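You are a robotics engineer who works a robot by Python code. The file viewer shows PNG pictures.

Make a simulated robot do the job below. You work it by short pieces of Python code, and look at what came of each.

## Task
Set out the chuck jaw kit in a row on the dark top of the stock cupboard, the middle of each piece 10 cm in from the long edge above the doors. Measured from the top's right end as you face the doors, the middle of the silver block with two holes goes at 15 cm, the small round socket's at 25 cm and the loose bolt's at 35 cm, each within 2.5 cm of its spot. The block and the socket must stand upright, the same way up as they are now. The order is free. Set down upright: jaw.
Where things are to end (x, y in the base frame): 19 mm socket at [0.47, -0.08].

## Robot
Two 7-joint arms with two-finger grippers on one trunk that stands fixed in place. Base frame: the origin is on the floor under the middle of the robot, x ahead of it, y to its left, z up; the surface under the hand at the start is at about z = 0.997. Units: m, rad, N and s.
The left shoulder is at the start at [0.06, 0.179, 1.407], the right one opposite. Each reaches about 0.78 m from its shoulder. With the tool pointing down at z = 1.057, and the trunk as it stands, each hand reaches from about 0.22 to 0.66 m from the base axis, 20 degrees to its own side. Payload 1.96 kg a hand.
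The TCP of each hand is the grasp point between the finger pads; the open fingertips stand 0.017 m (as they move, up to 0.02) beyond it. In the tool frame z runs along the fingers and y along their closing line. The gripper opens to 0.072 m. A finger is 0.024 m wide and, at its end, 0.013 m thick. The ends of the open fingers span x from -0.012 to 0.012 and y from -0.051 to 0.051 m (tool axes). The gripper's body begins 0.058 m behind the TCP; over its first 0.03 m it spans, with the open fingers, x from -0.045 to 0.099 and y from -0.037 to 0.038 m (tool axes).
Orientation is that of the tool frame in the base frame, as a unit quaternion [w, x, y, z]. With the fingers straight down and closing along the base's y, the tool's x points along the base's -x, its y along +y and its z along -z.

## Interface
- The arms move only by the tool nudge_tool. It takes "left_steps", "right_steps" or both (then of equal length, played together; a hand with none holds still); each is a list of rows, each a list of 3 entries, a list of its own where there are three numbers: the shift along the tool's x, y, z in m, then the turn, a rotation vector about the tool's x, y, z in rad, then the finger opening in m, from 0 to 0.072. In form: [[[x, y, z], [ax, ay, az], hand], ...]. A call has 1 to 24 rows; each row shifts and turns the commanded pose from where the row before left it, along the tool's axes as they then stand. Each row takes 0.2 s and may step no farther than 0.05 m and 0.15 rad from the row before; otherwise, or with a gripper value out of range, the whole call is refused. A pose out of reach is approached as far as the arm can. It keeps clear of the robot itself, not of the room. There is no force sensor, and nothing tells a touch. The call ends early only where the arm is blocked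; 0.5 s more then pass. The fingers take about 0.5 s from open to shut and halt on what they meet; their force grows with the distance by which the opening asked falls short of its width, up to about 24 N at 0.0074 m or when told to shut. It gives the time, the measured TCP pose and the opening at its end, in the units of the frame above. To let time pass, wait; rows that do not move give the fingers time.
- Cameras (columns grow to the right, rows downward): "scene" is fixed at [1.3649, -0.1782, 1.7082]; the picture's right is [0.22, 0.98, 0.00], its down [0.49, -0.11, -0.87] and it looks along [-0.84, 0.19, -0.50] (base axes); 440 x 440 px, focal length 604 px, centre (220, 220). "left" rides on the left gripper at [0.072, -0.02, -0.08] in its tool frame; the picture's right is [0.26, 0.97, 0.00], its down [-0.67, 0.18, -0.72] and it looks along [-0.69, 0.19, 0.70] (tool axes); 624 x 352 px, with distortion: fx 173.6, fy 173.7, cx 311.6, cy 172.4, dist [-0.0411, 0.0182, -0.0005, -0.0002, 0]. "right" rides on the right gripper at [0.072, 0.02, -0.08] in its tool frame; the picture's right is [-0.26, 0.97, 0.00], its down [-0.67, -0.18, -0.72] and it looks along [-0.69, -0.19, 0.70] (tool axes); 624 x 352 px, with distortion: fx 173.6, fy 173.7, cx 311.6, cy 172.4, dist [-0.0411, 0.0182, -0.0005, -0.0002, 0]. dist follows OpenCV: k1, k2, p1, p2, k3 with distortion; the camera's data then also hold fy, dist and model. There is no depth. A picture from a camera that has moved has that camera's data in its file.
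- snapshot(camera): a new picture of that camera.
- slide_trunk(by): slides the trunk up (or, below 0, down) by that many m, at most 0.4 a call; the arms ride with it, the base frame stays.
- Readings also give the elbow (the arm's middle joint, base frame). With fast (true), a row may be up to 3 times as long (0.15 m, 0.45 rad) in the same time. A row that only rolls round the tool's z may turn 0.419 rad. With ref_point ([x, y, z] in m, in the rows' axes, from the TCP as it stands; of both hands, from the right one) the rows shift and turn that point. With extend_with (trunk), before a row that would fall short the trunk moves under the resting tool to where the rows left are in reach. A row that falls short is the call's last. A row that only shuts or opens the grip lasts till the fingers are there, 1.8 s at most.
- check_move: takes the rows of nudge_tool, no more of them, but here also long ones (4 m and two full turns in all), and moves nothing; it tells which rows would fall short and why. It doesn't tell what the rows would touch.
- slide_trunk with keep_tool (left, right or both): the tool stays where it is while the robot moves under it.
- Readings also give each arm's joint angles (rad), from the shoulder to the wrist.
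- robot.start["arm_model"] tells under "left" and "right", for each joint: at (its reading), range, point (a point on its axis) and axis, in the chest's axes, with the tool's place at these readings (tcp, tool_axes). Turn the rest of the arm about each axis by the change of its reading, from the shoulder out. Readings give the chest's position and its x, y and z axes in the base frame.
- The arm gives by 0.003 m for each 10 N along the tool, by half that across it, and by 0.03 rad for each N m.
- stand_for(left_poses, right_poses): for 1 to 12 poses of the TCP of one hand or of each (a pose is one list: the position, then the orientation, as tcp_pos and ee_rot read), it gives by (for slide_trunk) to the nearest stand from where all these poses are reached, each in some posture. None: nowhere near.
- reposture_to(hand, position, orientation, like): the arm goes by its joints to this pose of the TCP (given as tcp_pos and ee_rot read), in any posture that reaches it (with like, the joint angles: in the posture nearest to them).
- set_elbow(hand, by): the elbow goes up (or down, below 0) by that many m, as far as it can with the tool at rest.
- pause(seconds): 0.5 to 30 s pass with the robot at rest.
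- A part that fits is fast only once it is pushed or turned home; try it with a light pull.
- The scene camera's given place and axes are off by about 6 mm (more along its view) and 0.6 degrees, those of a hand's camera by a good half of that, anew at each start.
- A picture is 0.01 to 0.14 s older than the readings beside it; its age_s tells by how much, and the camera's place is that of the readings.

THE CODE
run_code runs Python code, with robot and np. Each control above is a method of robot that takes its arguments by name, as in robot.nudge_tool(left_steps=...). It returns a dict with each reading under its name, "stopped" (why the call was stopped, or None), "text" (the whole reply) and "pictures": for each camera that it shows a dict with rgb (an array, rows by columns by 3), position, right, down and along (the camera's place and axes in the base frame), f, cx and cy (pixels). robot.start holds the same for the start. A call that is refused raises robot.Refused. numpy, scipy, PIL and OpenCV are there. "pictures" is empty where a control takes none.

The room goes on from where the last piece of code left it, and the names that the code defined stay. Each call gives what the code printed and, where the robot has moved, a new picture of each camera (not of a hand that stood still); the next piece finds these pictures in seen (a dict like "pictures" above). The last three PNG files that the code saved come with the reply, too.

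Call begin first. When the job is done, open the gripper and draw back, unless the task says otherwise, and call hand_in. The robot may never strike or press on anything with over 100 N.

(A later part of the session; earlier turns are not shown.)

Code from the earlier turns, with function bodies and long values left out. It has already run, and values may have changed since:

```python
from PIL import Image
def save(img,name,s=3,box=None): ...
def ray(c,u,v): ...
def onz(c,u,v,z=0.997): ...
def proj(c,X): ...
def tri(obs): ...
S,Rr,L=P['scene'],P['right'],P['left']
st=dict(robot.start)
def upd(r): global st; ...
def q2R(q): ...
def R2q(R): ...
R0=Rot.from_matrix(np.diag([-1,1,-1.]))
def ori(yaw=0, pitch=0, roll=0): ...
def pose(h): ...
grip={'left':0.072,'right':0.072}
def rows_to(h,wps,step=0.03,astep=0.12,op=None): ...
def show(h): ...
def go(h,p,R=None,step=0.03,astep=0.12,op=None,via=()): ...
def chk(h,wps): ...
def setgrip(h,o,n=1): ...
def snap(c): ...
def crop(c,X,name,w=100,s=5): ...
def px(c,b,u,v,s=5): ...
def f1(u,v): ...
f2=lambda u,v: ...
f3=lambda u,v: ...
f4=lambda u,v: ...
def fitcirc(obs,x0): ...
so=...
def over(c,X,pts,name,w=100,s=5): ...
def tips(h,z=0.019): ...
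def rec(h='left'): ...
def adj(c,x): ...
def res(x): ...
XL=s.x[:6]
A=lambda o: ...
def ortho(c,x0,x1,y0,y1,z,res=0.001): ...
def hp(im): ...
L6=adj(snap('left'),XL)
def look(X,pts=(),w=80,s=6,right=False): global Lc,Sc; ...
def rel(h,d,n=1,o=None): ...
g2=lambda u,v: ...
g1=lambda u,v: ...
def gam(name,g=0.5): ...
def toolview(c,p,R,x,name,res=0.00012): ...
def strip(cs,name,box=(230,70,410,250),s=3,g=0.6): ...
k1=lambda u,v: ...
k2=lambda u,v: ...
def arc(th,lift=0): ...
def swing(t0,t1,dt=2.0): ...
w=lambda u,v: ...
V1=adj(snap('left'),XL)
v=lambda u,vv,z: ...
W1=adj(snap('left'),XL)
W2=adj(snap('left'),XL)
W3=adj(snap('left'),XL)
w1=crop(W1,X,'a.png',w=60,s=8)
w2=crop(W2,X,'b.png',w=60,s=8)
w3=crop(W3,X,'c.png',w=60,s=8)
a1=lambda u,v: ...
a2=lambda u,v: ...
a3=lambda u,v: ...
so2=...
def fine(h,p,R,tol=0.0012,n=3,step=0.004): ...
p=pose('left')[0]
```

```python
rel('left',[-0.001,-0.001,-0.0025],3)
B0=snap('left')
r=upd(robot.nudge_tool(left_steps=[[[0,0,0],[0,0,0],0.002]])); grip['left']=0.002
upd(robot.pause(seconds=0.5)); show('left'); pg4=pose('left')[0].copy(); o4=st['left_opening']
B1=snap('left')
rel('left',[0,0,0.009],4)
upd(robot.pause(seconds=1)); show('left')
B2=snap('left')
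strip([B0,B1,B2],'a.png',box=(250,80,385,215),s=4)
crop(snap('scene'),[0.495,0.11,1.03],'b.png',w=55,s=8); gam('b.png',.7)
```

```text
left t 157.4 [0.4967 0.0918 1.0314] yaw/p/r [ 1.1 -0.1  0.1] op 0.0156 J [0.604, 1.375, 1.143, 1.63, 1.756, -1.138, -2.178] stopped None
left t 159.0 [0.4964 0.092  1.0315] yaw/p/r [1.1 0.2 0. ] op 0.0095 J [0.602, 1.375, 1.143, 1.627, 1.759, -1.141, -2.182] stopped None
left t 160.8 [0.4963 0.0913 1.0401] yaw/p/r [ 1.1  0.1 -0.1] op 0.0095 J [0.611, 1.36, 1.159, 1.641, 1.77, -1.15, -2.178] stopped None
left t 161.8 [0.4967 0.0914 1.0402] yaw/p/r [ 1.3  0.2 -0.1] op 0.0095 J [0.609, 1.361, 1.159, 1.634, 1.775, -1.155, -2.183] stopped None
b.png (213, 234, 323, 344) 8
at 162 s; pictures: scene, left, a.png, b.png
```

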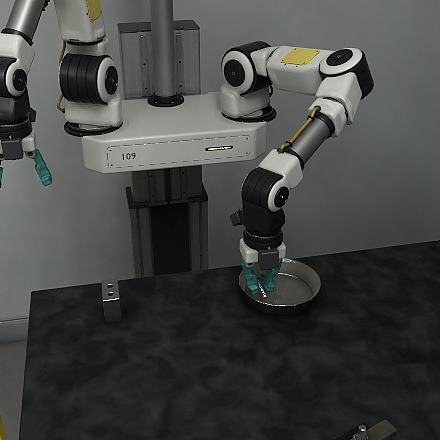

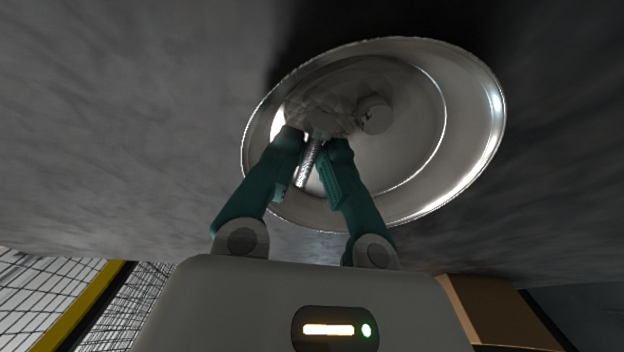

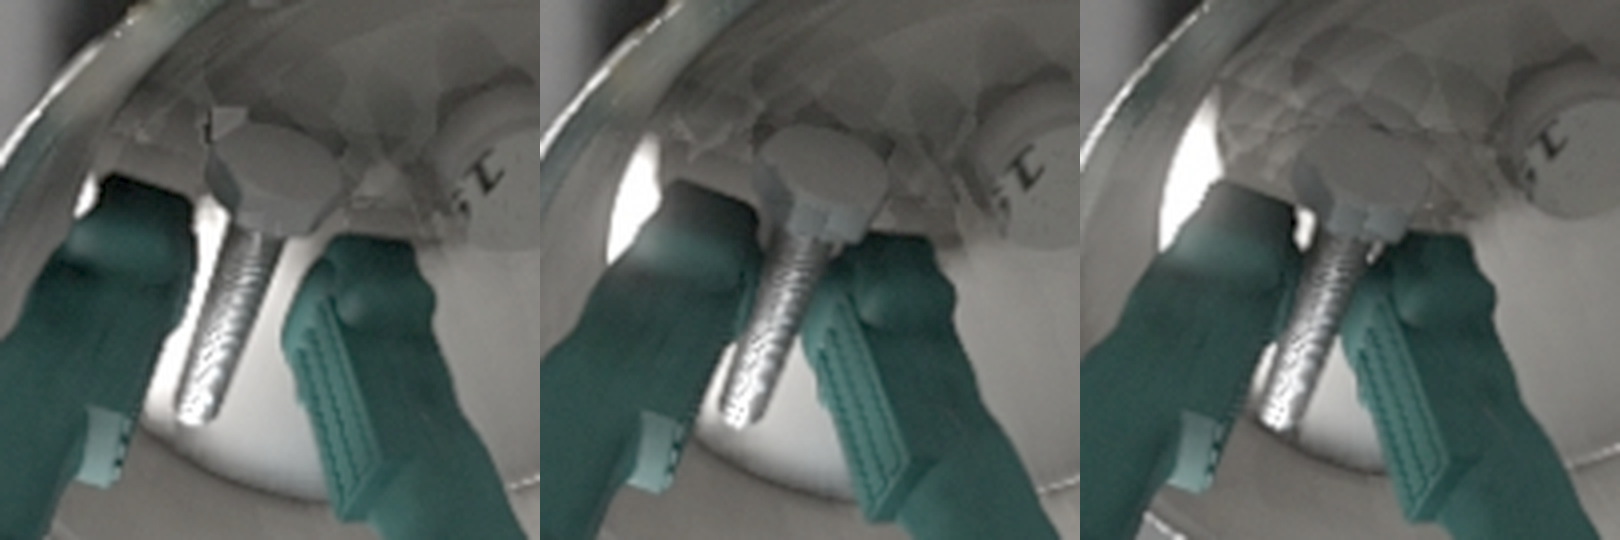

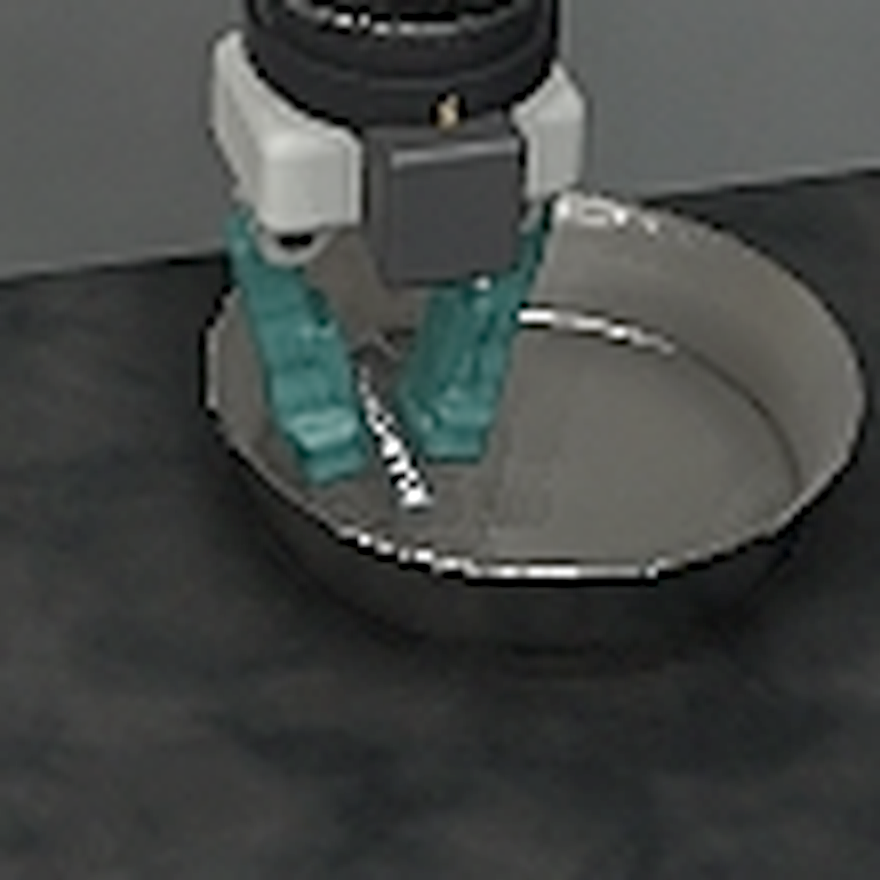

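```python
Gs=[]
for p,R,s in [([0.4965,0.092,1.072],ori(1),0.006),([0.474,0.010,1.072],ori(45),0.007),([0.472,0.014,1.045],ori(90),0.006)]:
    if p[2]<1.05: go('left',[p[0],p[1],1.07],R,step=s,astep=0.07)
    r=go('left',p,R,step=s,astep=0.07)
    Gs.append(snap('left'))
    if abs(st['left_opening']-o4)>0.002 or r['stopped']: print('!!'); break
else:
    r=go('left',[0.472,0.019,1.027],ori(90),step=0.004)
    Gs.append(snap('left'))
strip(Gs,'a.png',box=(250,80,385,215),s=3)
crop(snap('scene'),[0.472,0.04,1.02],'b.png',w=55,s=8); gam('b.png',.7)
```

```text
left t 164.1 [0.4958 0.0925 1.0718] yaw/p/r [ 1.3  0.1 -0.1] op 0.0095 J [0.637, 1.304, 1.213, 1.665, 1.82, -1.199, -2.189] stopped None
left t 167.4 [0.4733 0.0091 1.0712] yaw/p/r [44.5 -0.6 -0.3] op 0.0095 J [0.421, 1.257, 1.166, 1.663, 1.861, -1.154, -1.246] stopped None
left t 170.7 [0.472 0.015 1.071] yaw/p/r [90.2 -0.2  0.3] op 0.0095 J [0.403, 1.203, 1.103, 1.66, 1.943, -1.107, -0.49] stopped None
left t 172.2 [0.4723 0.0138 1.0432] yaw/p/r [90.   0.3 -0.2] op 0.0095 J [0.382, 1.248, 1.058, 1.651, 1.895, -1.049, -0.471] stopped None
left t 173.7 [0.4722 0.0191 1.0278] yaw/p/r [90.2 -0.2  0.2] op 0.0095 J [0.377, 1.274, 1.028, 1.639, 1.874, -1.035, -0.473] stopped None
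b.png (174, 236, 284, 346) 8
at 174 s; pictures: scene, left, a.png, b.png
```

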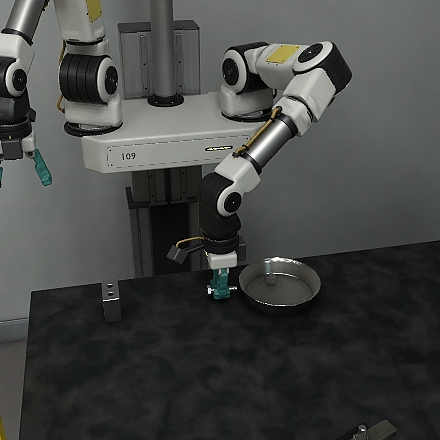

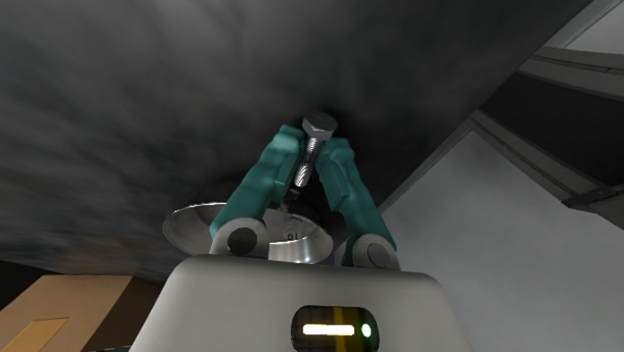

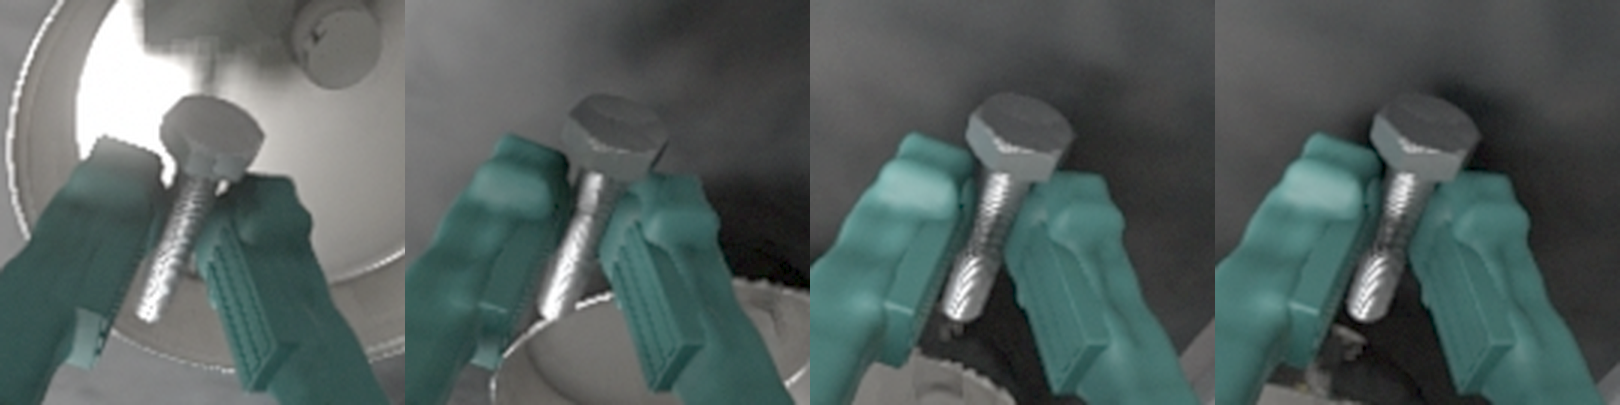

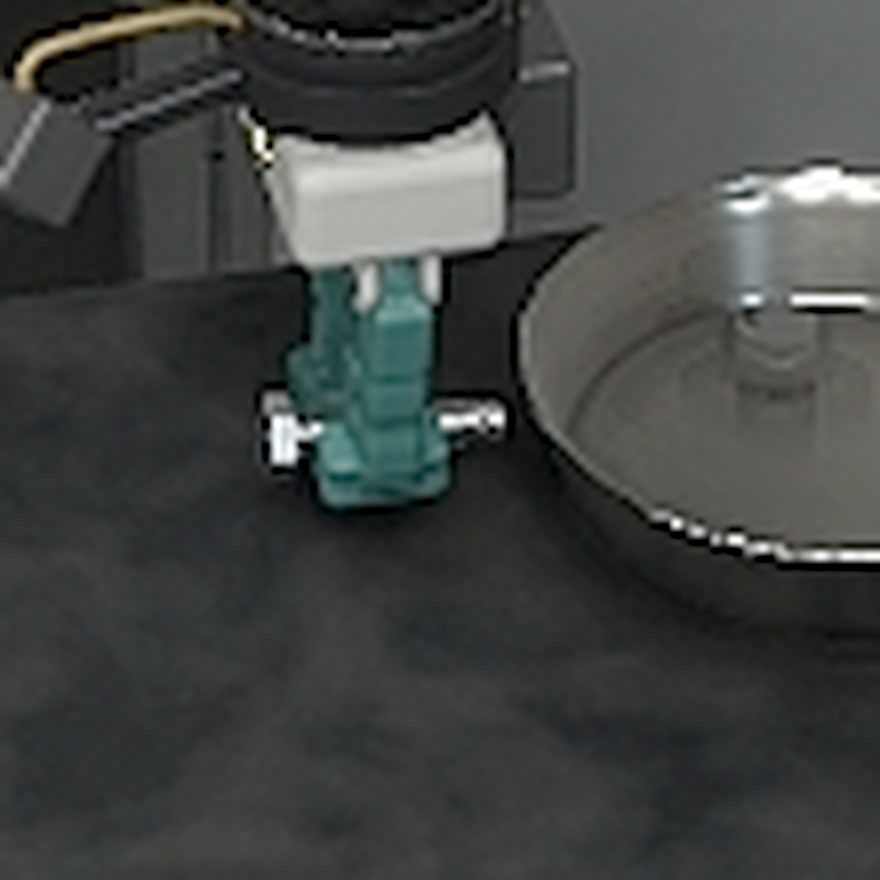

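```python
rel('left',[0,0,-0.008],5)
if pose('left')[0][2]>1.0203: rel('left',[0,0,1.0192-pose('left')[0][2]],2)
B0=snap('left')
setgrip('left',0.022)
upd(robot.pause(seconds=0.5)); B1=snap('left')
rel('left',[0,-0.002,0.06],8)
upd(robot.pause(seconds=0.5)); B2=snap('left')
strip([B0,B1,B2],'a.png',box=(250,60,385,215),s=4)
crop(snap('scene'),[0.472,0.04,1.02],'b.png',w=55,s=8); gam('b.png',.7)
```

```text
left t 175.2 [0.4732 0.0191 1.0209] yaw/p/r [90.2  0.   0. ] op 0.0095 J [0.372, 1.288, 1.016, 1.634, 1.862, -1.021, -0.469] stopped None
left t 176.3 [0.4731 0.0195 1.0177] yaw/p/r [90.1 -0.2 -0.2] op 0.0095 J [0.368, 1.292, 1.012, 1.63, 1.857, -1.018, -0.469] stopped None
left t 177.0 [0.4708 0.0181 1.0196] yaw/p/r [90.1 -0.2 -0.2] op 0.0223 J [0.368, 1.292, 1.012, 1.634, 1.857, -1.018, -0.466] stopped None
left t 179.5 [0.4718 0.0177 1.0796] yaw/p/r [90.1 -0.2 -0.2] op 0.0223 J [0.422, 1.178, 1.117, 1.682, 1.951, -1.108, -0.49] stopped None
b.png (174, 236, 284, 346) 8
at 180 s; pictures: scene, left, a.png, b.png
```

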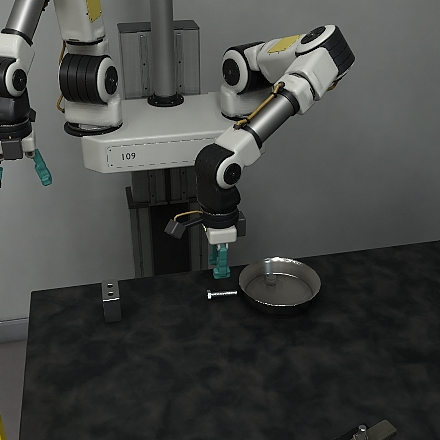

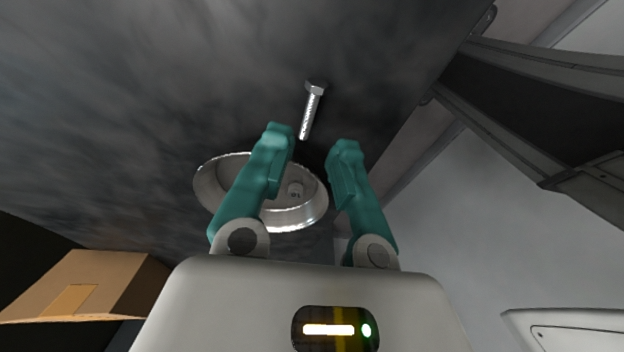

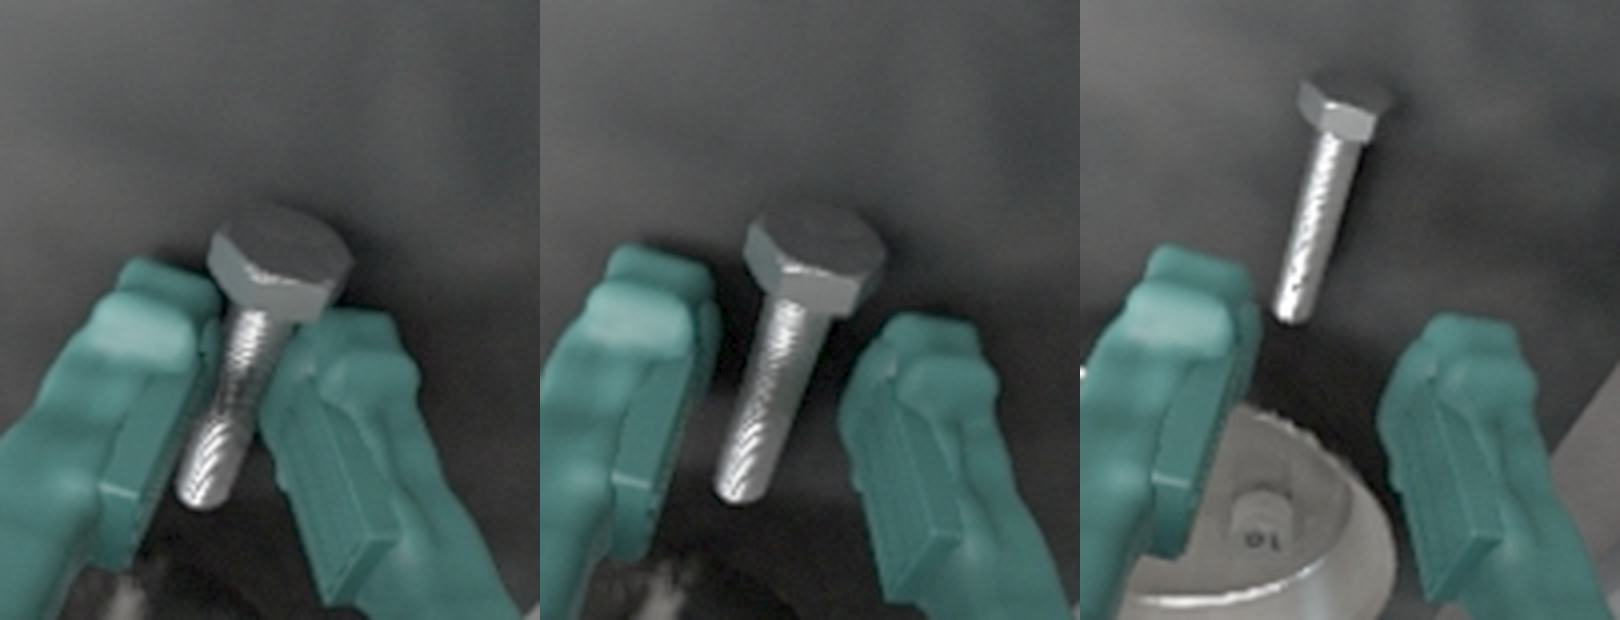

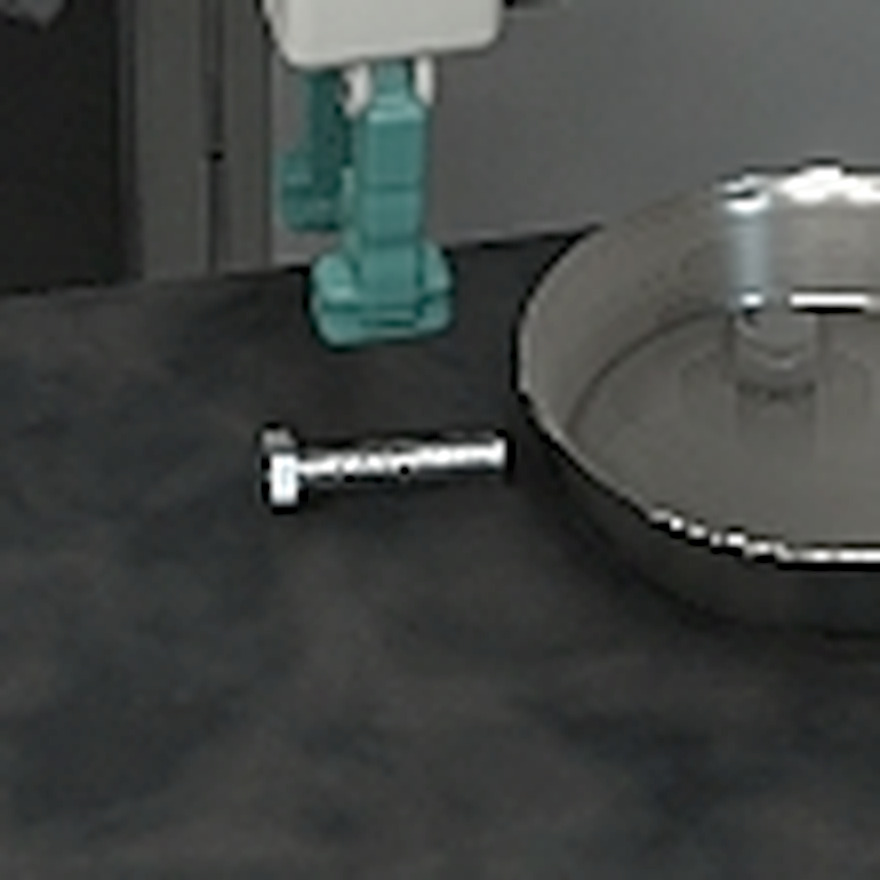

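```python
Rs=ori(8)
r=go('left',[0.4646,0.1213,1.085],Rs,op=0.030,step=0.015,astep=0.12)
r=go('left',[0.4646,0.1213,1.05],Rs,step=0.008)
fine('left',[0.4646,0.1213,1.05],None)
upd(robot.pause(seconds=0.5)); show('left')
p=pose('left')[0]
ring=[[p[0]+0.0095*np.cos(a),p[1]+0.0095*np.sin(a),1.025] for a in np.arange(0,6.28,0.785)]
look([0.4646,0.1213,1.025],ring,w=60,s=8); gam('a.png',.7); gam('b.png',.7)
```

```text
left t 182.9 [0.4657 0.1212 1.0853] yaw/p/r [ 7.9  0.5 -0.1] op 0.0304 J [0.787, 1.232, 1.237, 1.836, 1.841, -1.176, -2.066] stopped None
left t 184.2 [0.466  0.1225 1.0485] yaw/p/r [ 8.1  0.  -0.2] op 0.0304 J [0.768, 1.302, 1.173, 1.827, 1.752, -1.126, -2.037] stopped None
left t 184.8 [0.4629 0.1212 1.0513] yaw/p/r [ 8.   0.  -0.2] op 0.0304 J [0.77, 1.299, 1.176, 1.834, 1.752, -1.126, -2.032] stopped None
left t 185.5 [0.4645 0.1218 1.049 ] yaw/p/r [ 8.   0.  -0.2] op 0.0304 J [0.763, 1.302, 1.175, 1.826, 1.752, -1.126, -2.035] stopped None
left t 186.0 [0.4644 0.1217 1.049 ] yaw/p/r [ 8.   0.  -0.2] op 0.0304 J [0.763, 1.302, 1.175, 1.826, 1.752, -1.126, -2.033] stopped None
a.png (251, 83, 371, 203) 8
b.png (209, 221, 329, 341) 8
at 186 s; pictures: scene, left, a.png, b.png
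```

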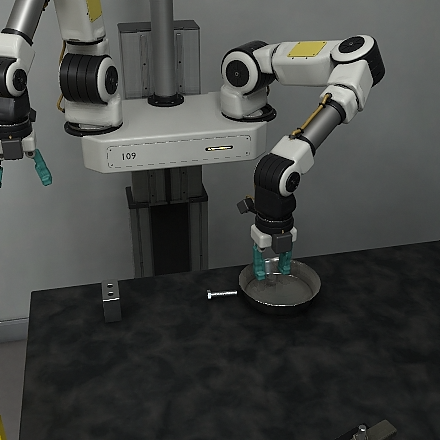

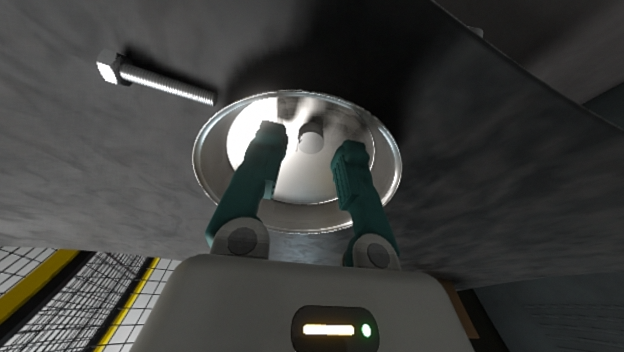

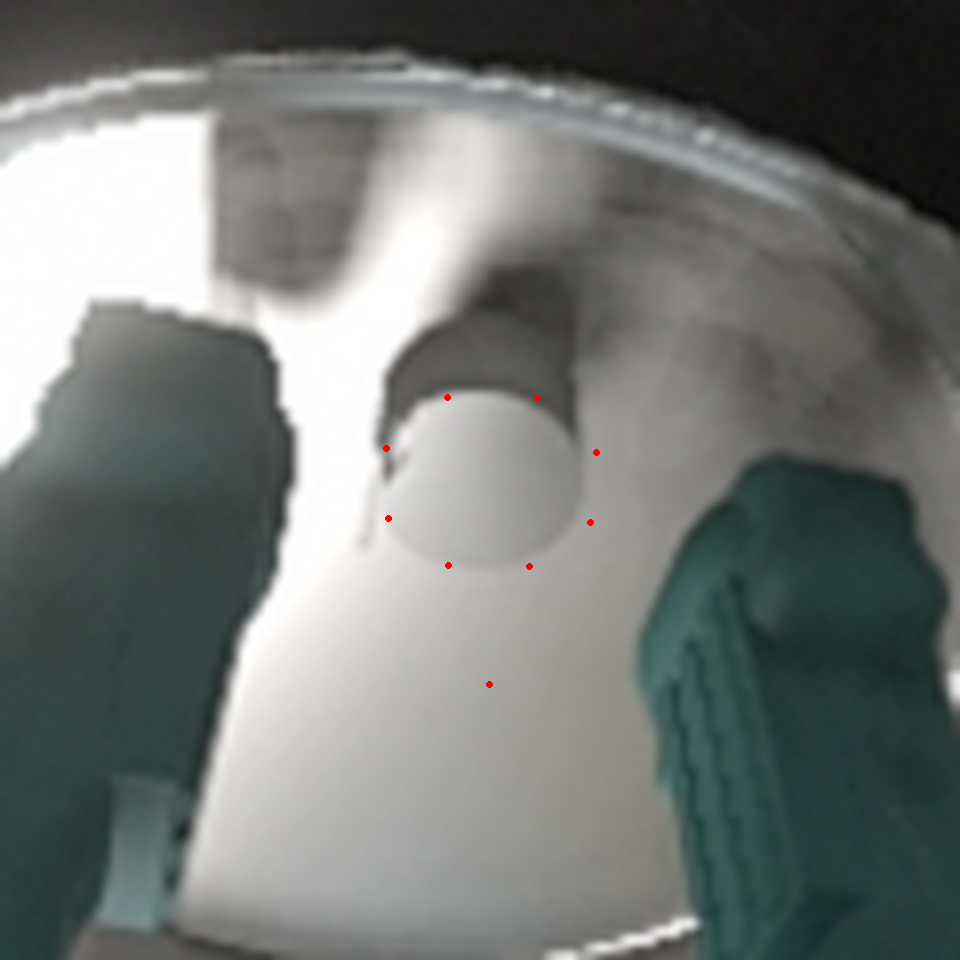

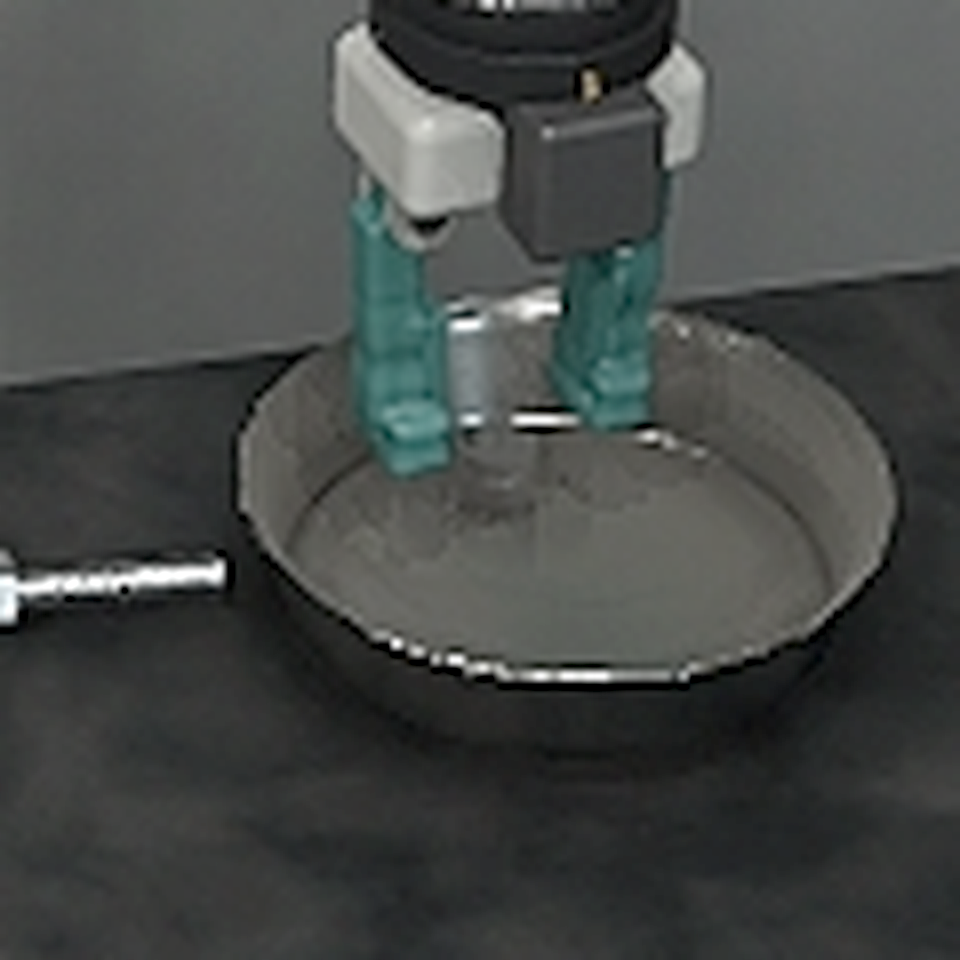

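```python
rel('left',[0,-0.0007,-0.016],6)
if pose('left')[0][2]>1.0322: rel('left',[0,0,1.0312-pose('left')[0][2]],2)
B0=snap('left')
rows=[[[0,0,0],[0,0,0],o] for o in (0.026,0.022,0.018,0.014,0.010,0.010,0.010)]
r=upd(robot.nudge_tool(left_steps=rows)); grip['left']=0.010
upd(robot.pause(seconds=0.7)); show('left'); pg5=pose('left')[0].copy(); o5=st['left_opening']
B1=snap('left')
rel('left',[0,0,0.009],4)
upd(robot.pause(seconds=1)); show('left')
B2=snap('left')
strip([B0,B1,B2],'a.png',box=(250,80,385,215),s=4)
crop(snap('scene'),[0.465,0.12,1.03],'b.png',w=45,s=10); gam('b.png',.7)
```

```text
left t 187.7 [0.4639 0.1217 1.0333] yaw/p/r [ 8.   0.  -0.2] op 0.0304 J [0.749, 1.328, 1.141, 1.813, 1.724, -1.1, -2.026] stopped None
left t 188.3 [0.4638 0.121  1.0306] yaw/p/r [ 8.   0.  -0.2] op 0.0304 J [0.747, 1.332, 1.138, 1.812, 1.721, -1.098, -2.026] stopped None
left t 191.1 [0.464  0.1205 1.0304] yaw/p/r [ 8.  -0.2 -0.4] op 0.0185 J [0.747, 1.33, 1.138, 1.813, 1.717, -1.093, -2.023] stopped None
left t 192.2 [0.4632 0.1199 1.0401] yaw/p/r [ 8.  -0.2 -0.4] op 0.0185 J [0.754, 1.314, 1.155, 1.826, 1.735, -1.107, -2.025] stopped None
left t 193.2 [0.4631 0.1201 1.04  ] yaw/p/r [ 8.  -0.2 -0.4] op 0.0185 J [0.756, 1.314, 1.155, 1.824, 1.735, -1.107, -2.025] stopped None
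b.png (224, 235, 314, 325) 10
at 193 s; pictures: scene, left, a.png, b.png
```

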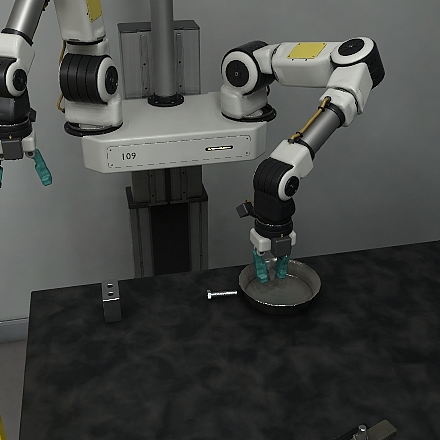

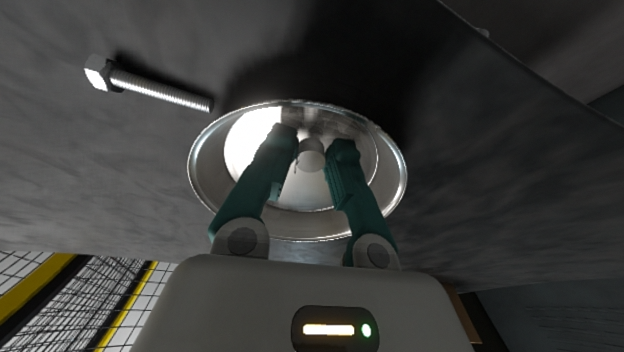

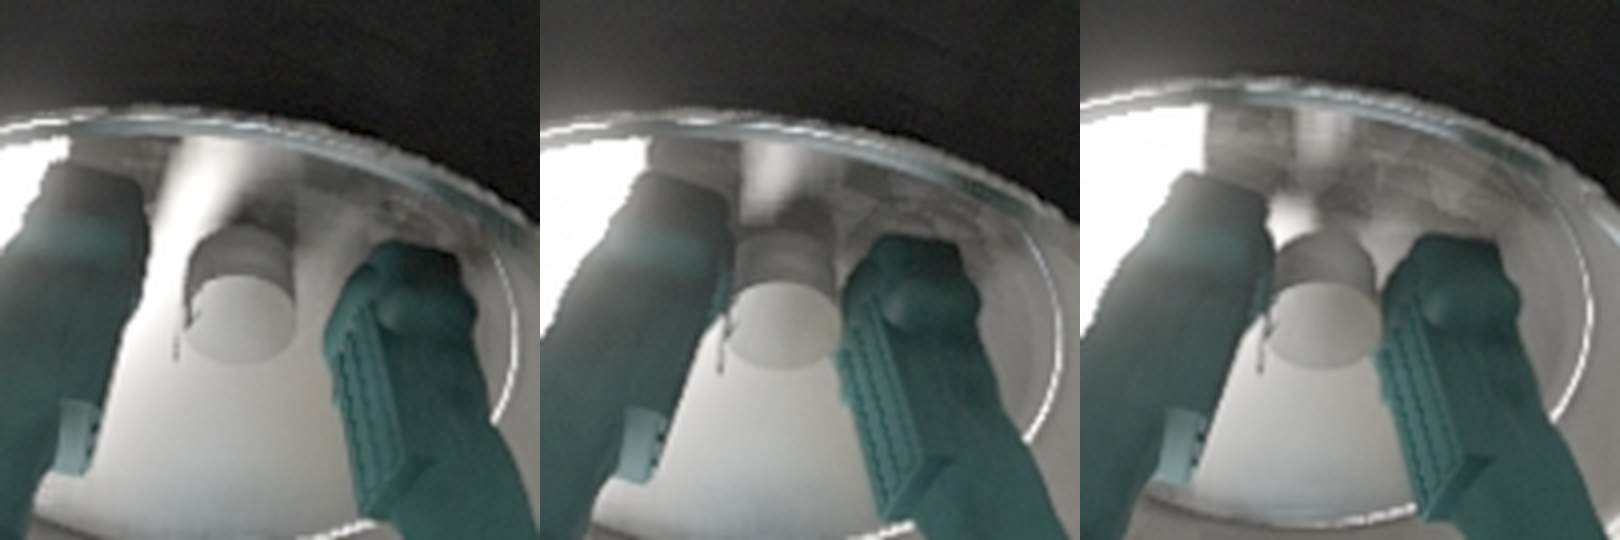

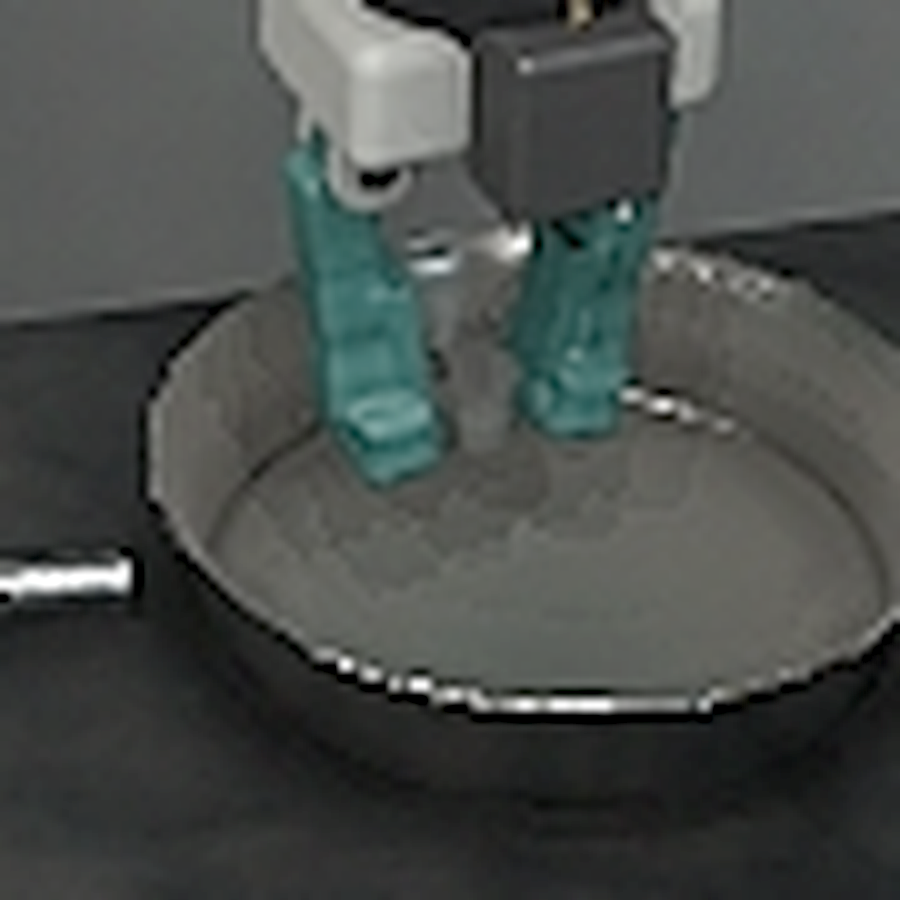

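```python
Gs=[]
for p,s in [([0.464,0.120,1.070],0.006),([0.468,0.015,1.070],0.006),([0.471,-0.045,1.045],0.006),([0.471,-0.079,1.027],0.005)]:
    r=go('left',p,Rs,step=s)
    Gs.append(snap('left'))
    if abs(st['left_opening']-o5)>0.002 or r['stopped']: print('!!'); break
strip(Gs,'a.png',box=(250,80,385,215),s=3)
crop(snap('scene'),[0.471,-0.079,1.02],'b.png',w=45,s=10); gam('b.png',.7)
```

```text
left t 194.8 [0.4655 0.12   1.0707] yaw/p/r [7.9 0.2 0.4] op 0.0185 J [0.77, 1.264, 1.213, 1.831, 1.796, -1.164, -2.046] stopped None
left t 198.6 [0.4674 0.014  1.0685] yaw/p/r [ 7.9 -0.1  0.3] op 0.0185 J [0.459, 1.307, 1.21, 1.691, 1.801, -1.196, -1.862] stopped None
left t 201.2 [ 0.4723 -0.0449  1.0473] yaw/p/r [8.1 0.2 0. ] op 0.0185 J [0.257, 1.389, 1.18, 1.517, 1.789, -1.194, -1.817] stopped None
left t 203.2 [ 0.4701 -0.0796  1.0253] yaw/p/r [ 8.  -0.3 -0.1] op 0.0185 J [0.136, 1.447, 1.154, 1.41, 1.766, -1.178, -1.789] stopped None
b.png (121, 255, 211, 345) 10
at 203 s; pictures: scene, left, a.png, b.png
```

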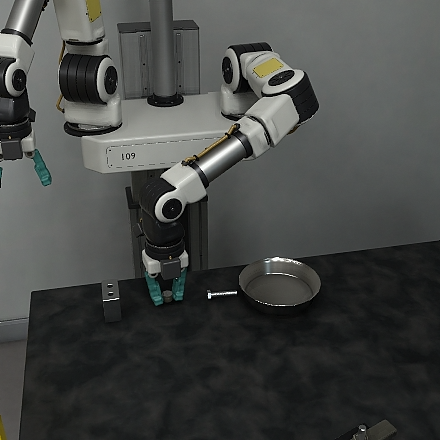

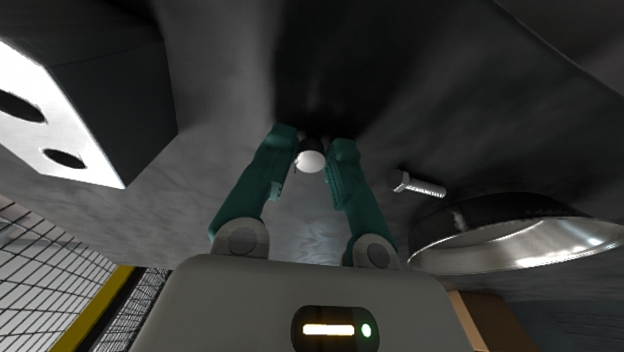

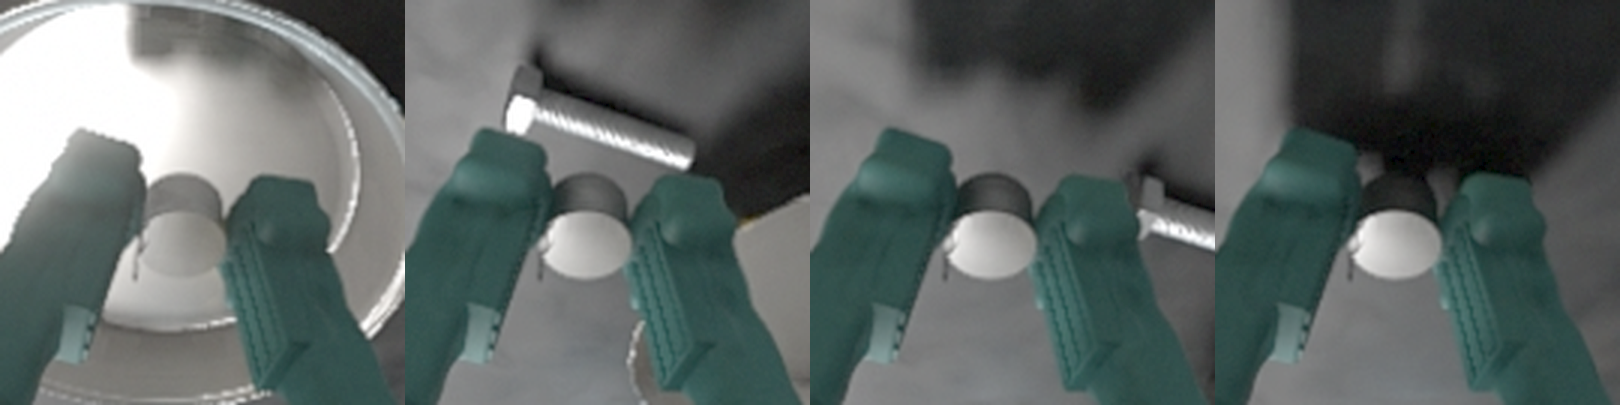

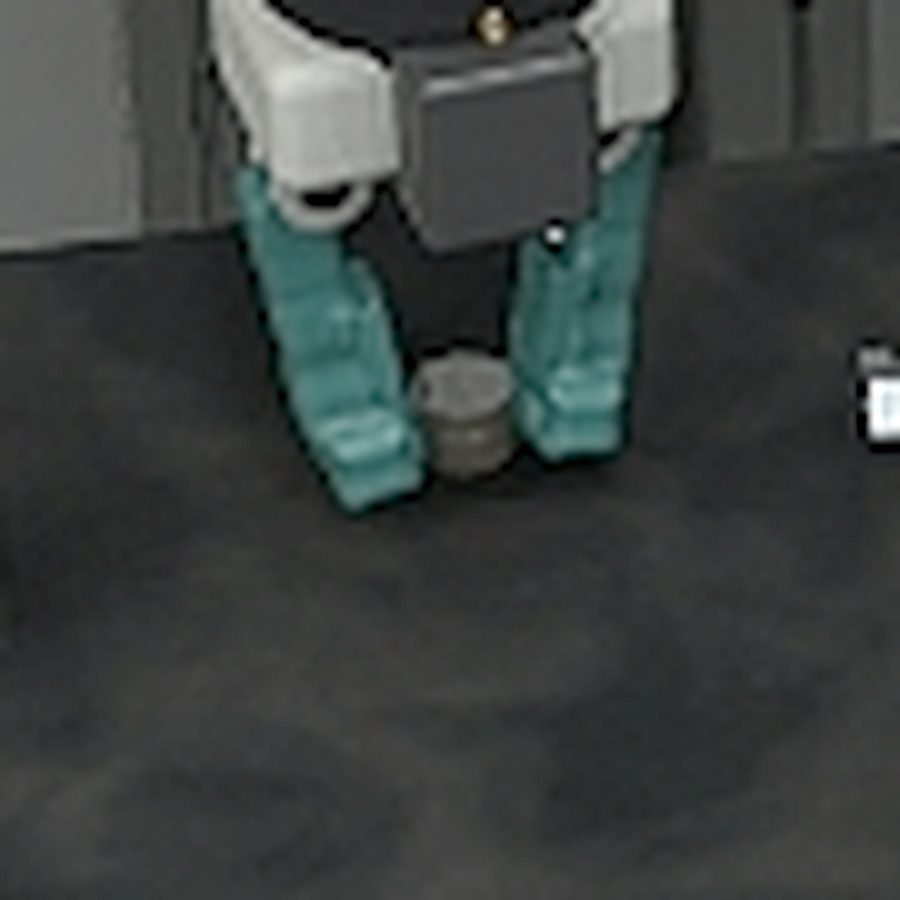

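```python
rel('left',[0.001,0,-0.007],5)
if pose('left')[0][2]>1.0190: rel('left',[0,0,1.0180-pose('left')[0][2]],2)
B0=snap('left')
rows=[[[0,0,0],[0,0,0],o] for o in (0.014,0.018,0.022,0.026,0.030,0.034,0.034,0.034)]
r=upd(robot.nudge_tool(left_steps=rows)); grip['left']=0.034
upd(robot.pause(seconds=0.7)); show('left'); B1=snap('left')
rel('left',[0,0,0.07],9)
B2=snap('left')
r=go('left',[0.45,-0.08,1.17],R0,op=0.072,step=0.02)
upd(robot.pause(seconds=1)); Z1=adj(snap('left'),XL)
strip([B0,B1,B2],'a.png',box=(250,60,385,215),s=4)
save(Z1['rgb'],'b.png',2.5)
save(snap('scene')['rgb'],'c.png',4,(10,230,340,380)); gam('c.png',.7)
```

```text
left t 204.6 [ 0.4706 -0.0788  1.0204] yaw/p/r [ 8.  -0.3 -0.1] op 0.0185 J [0.131, 1.459, 1.147, 1.398, 1.761, -1.171, -1.796] stopped None
left t 205.3 [ 0.4715 -0.0792  1.0178] yaw/p/r [ 8.  -0.3 -0.1] op 0.0185 J [0.127, 1.464, 1.143, 1.391, 1.759, -1.168, -1.798] stopped None
left t 208.4 [ 0.4715 -0.0788  1.0181] yaw/p/r [ 8.  -0.4 -0.4] op 0.0342 J [0.131, 1.463, 1.143, 1.396, 1.758, -1.164, -1.796] stopped None
left t 210.6 [ 0.4715 -0.0807  1.0871] yaw/p/r [ 8.  -0.4 -0.4] op 0.0342 J [0.173, 1.342, 1.239, 1.45, 1.841, -1.269, -1.801] stopped None
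left t 212.1 [ 0.4503 -0.0802  1.1691] yaw/p/r [-0.1 -0.  -0.1] op 0.0719 J [0.236, 1.208, 1.382, 1.532, 1.948, -1.407, -1.909] stopped None
at 213 s; pictures: scene, left, a.png, b.png, c.png
```

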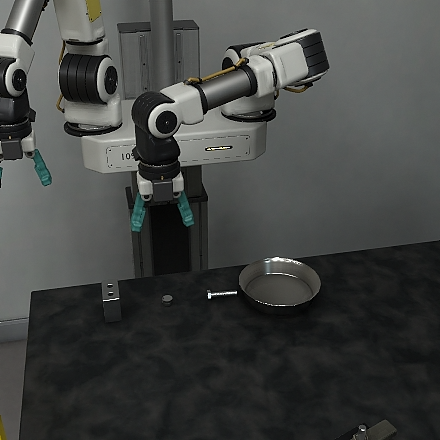

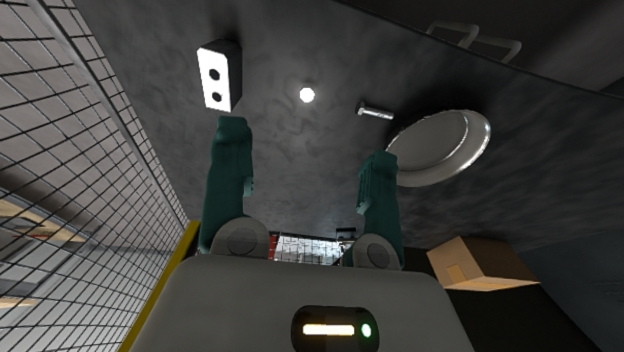

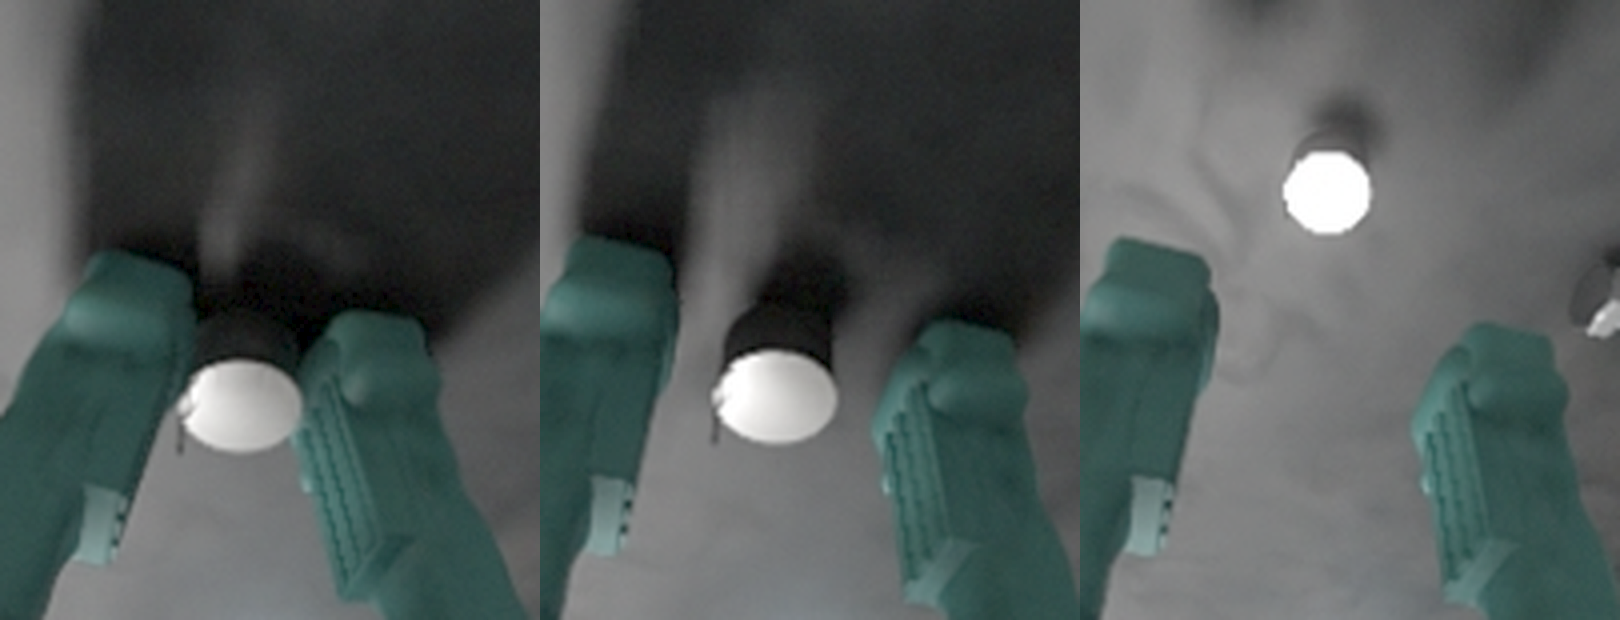

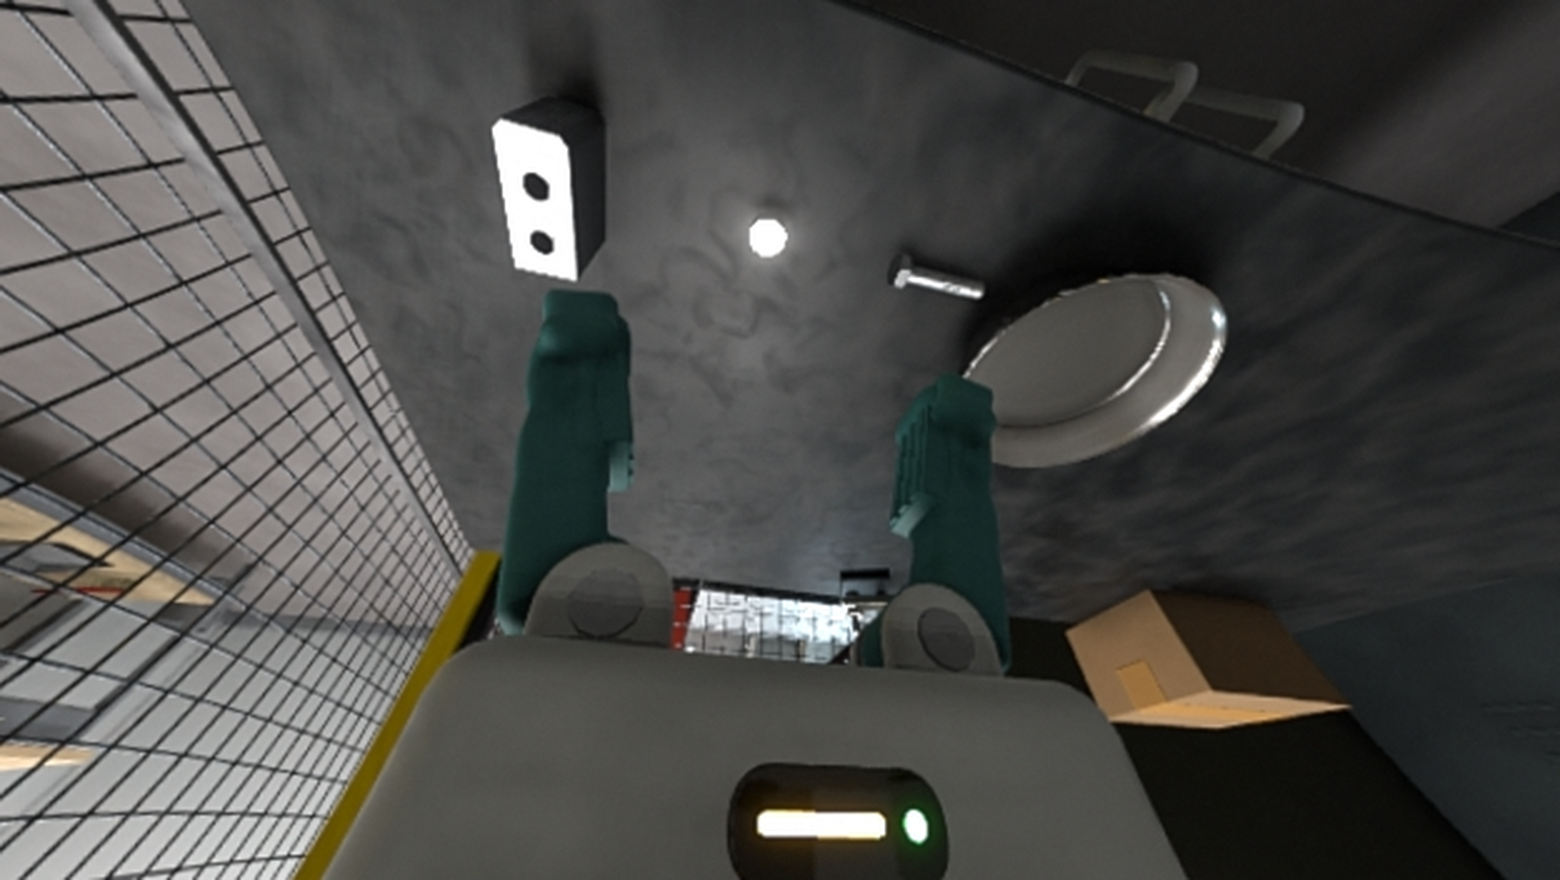

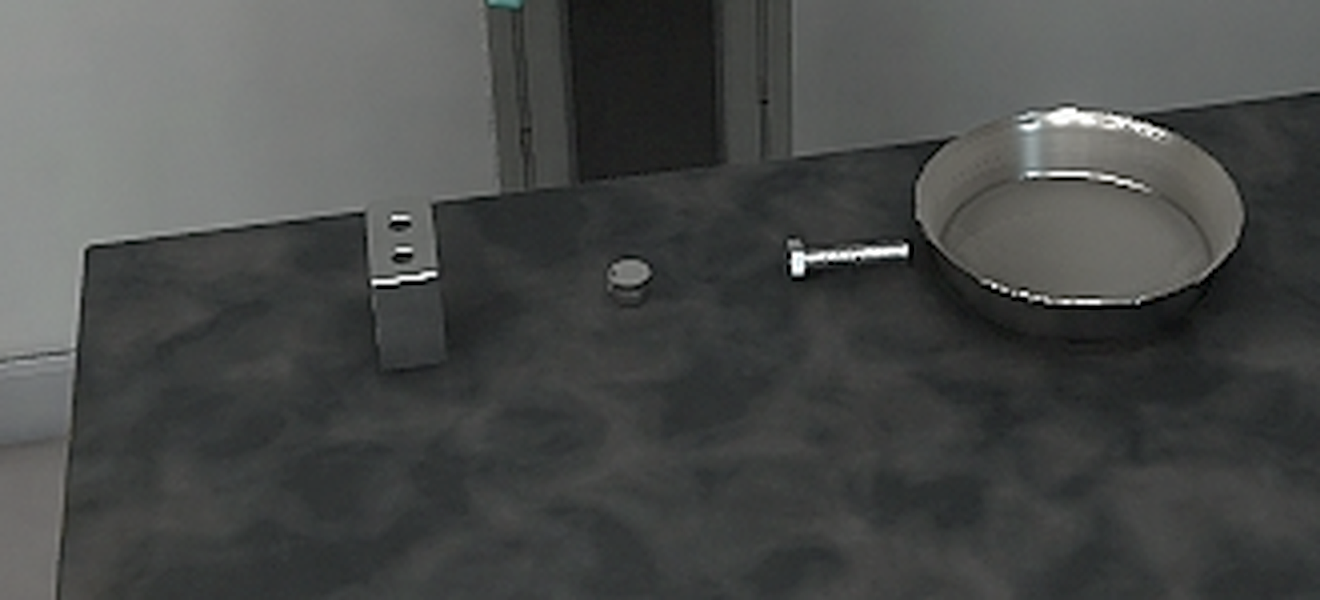

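```python
v=lambda u,vv,z:onz(Z1,u/2.5-.5,vv/2.5-.5,z)
xe=np.mean([v(835,2,.997)[0],v(1070,90,.997)[0],v(1300,178,.997)[0]]); ye=np.mean([v(190,10,.997)[1],v(290,190,.997)[1],v(372,350,.997)[1]]); print('edges',xe,ye)
blk=np.mean([v(492,128,1.046),v(568,147,1.046),v(577,280,1.046),v(514,266,1.046)],0)-[0.002,0,0]
sk=v(768,237,1.0125); bo=(v(892,270,1.0055)+v(985,290,1.002))/2
for n,q in (('block',blk),('socket',sk),('bolt',bo)): print(n,q,'in',round(q[0]-xe,3),'from end',round(q[1]-ye,3))
o1=ortho(L6,0.455,0.545,0.133,0.183,1.061,0.00015); o2=ortho(V1,0.425,0.515,-0.2055,-0.1555,1.046,0.00015)
h=min(len(o1),len(o2)); Image.fromarray(np.hstack([o1[:h],o2[:h]])).save('a.png')
r=go('left',[0.42,0.20,1.22],R0,step=0.03)
upd(robot.pause(seconds=2))
Sf=snap('scene')
Image.fromarray(np.hstack([S['rgb'],Sf['rgb']])).resize((1760,880),Image.LANCZOS).save('b.png')
```

```text
edges 0.3758504046530704 -0.32419884894123147
block [ 0.4709 -0.1795  1.046 ] in 0.095 from end 0.145
socket [ 0.4703 -0.0785  1.0125] in 0.094 from end 0.246
bolt [0.4708 0.0251 1.0038] in 0.095 from end 0.349
left t 216.0 [0.4188 0.2013 1.2208] yaw/p/r [-0.1  0.1 -0.1] op 0.0719 J [1.239, 1.134, 1.677, 2.009, 2.012, -1.48, -2.37] stopped None
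at 218 s; pictures: scene, left, a.png, b.png
```

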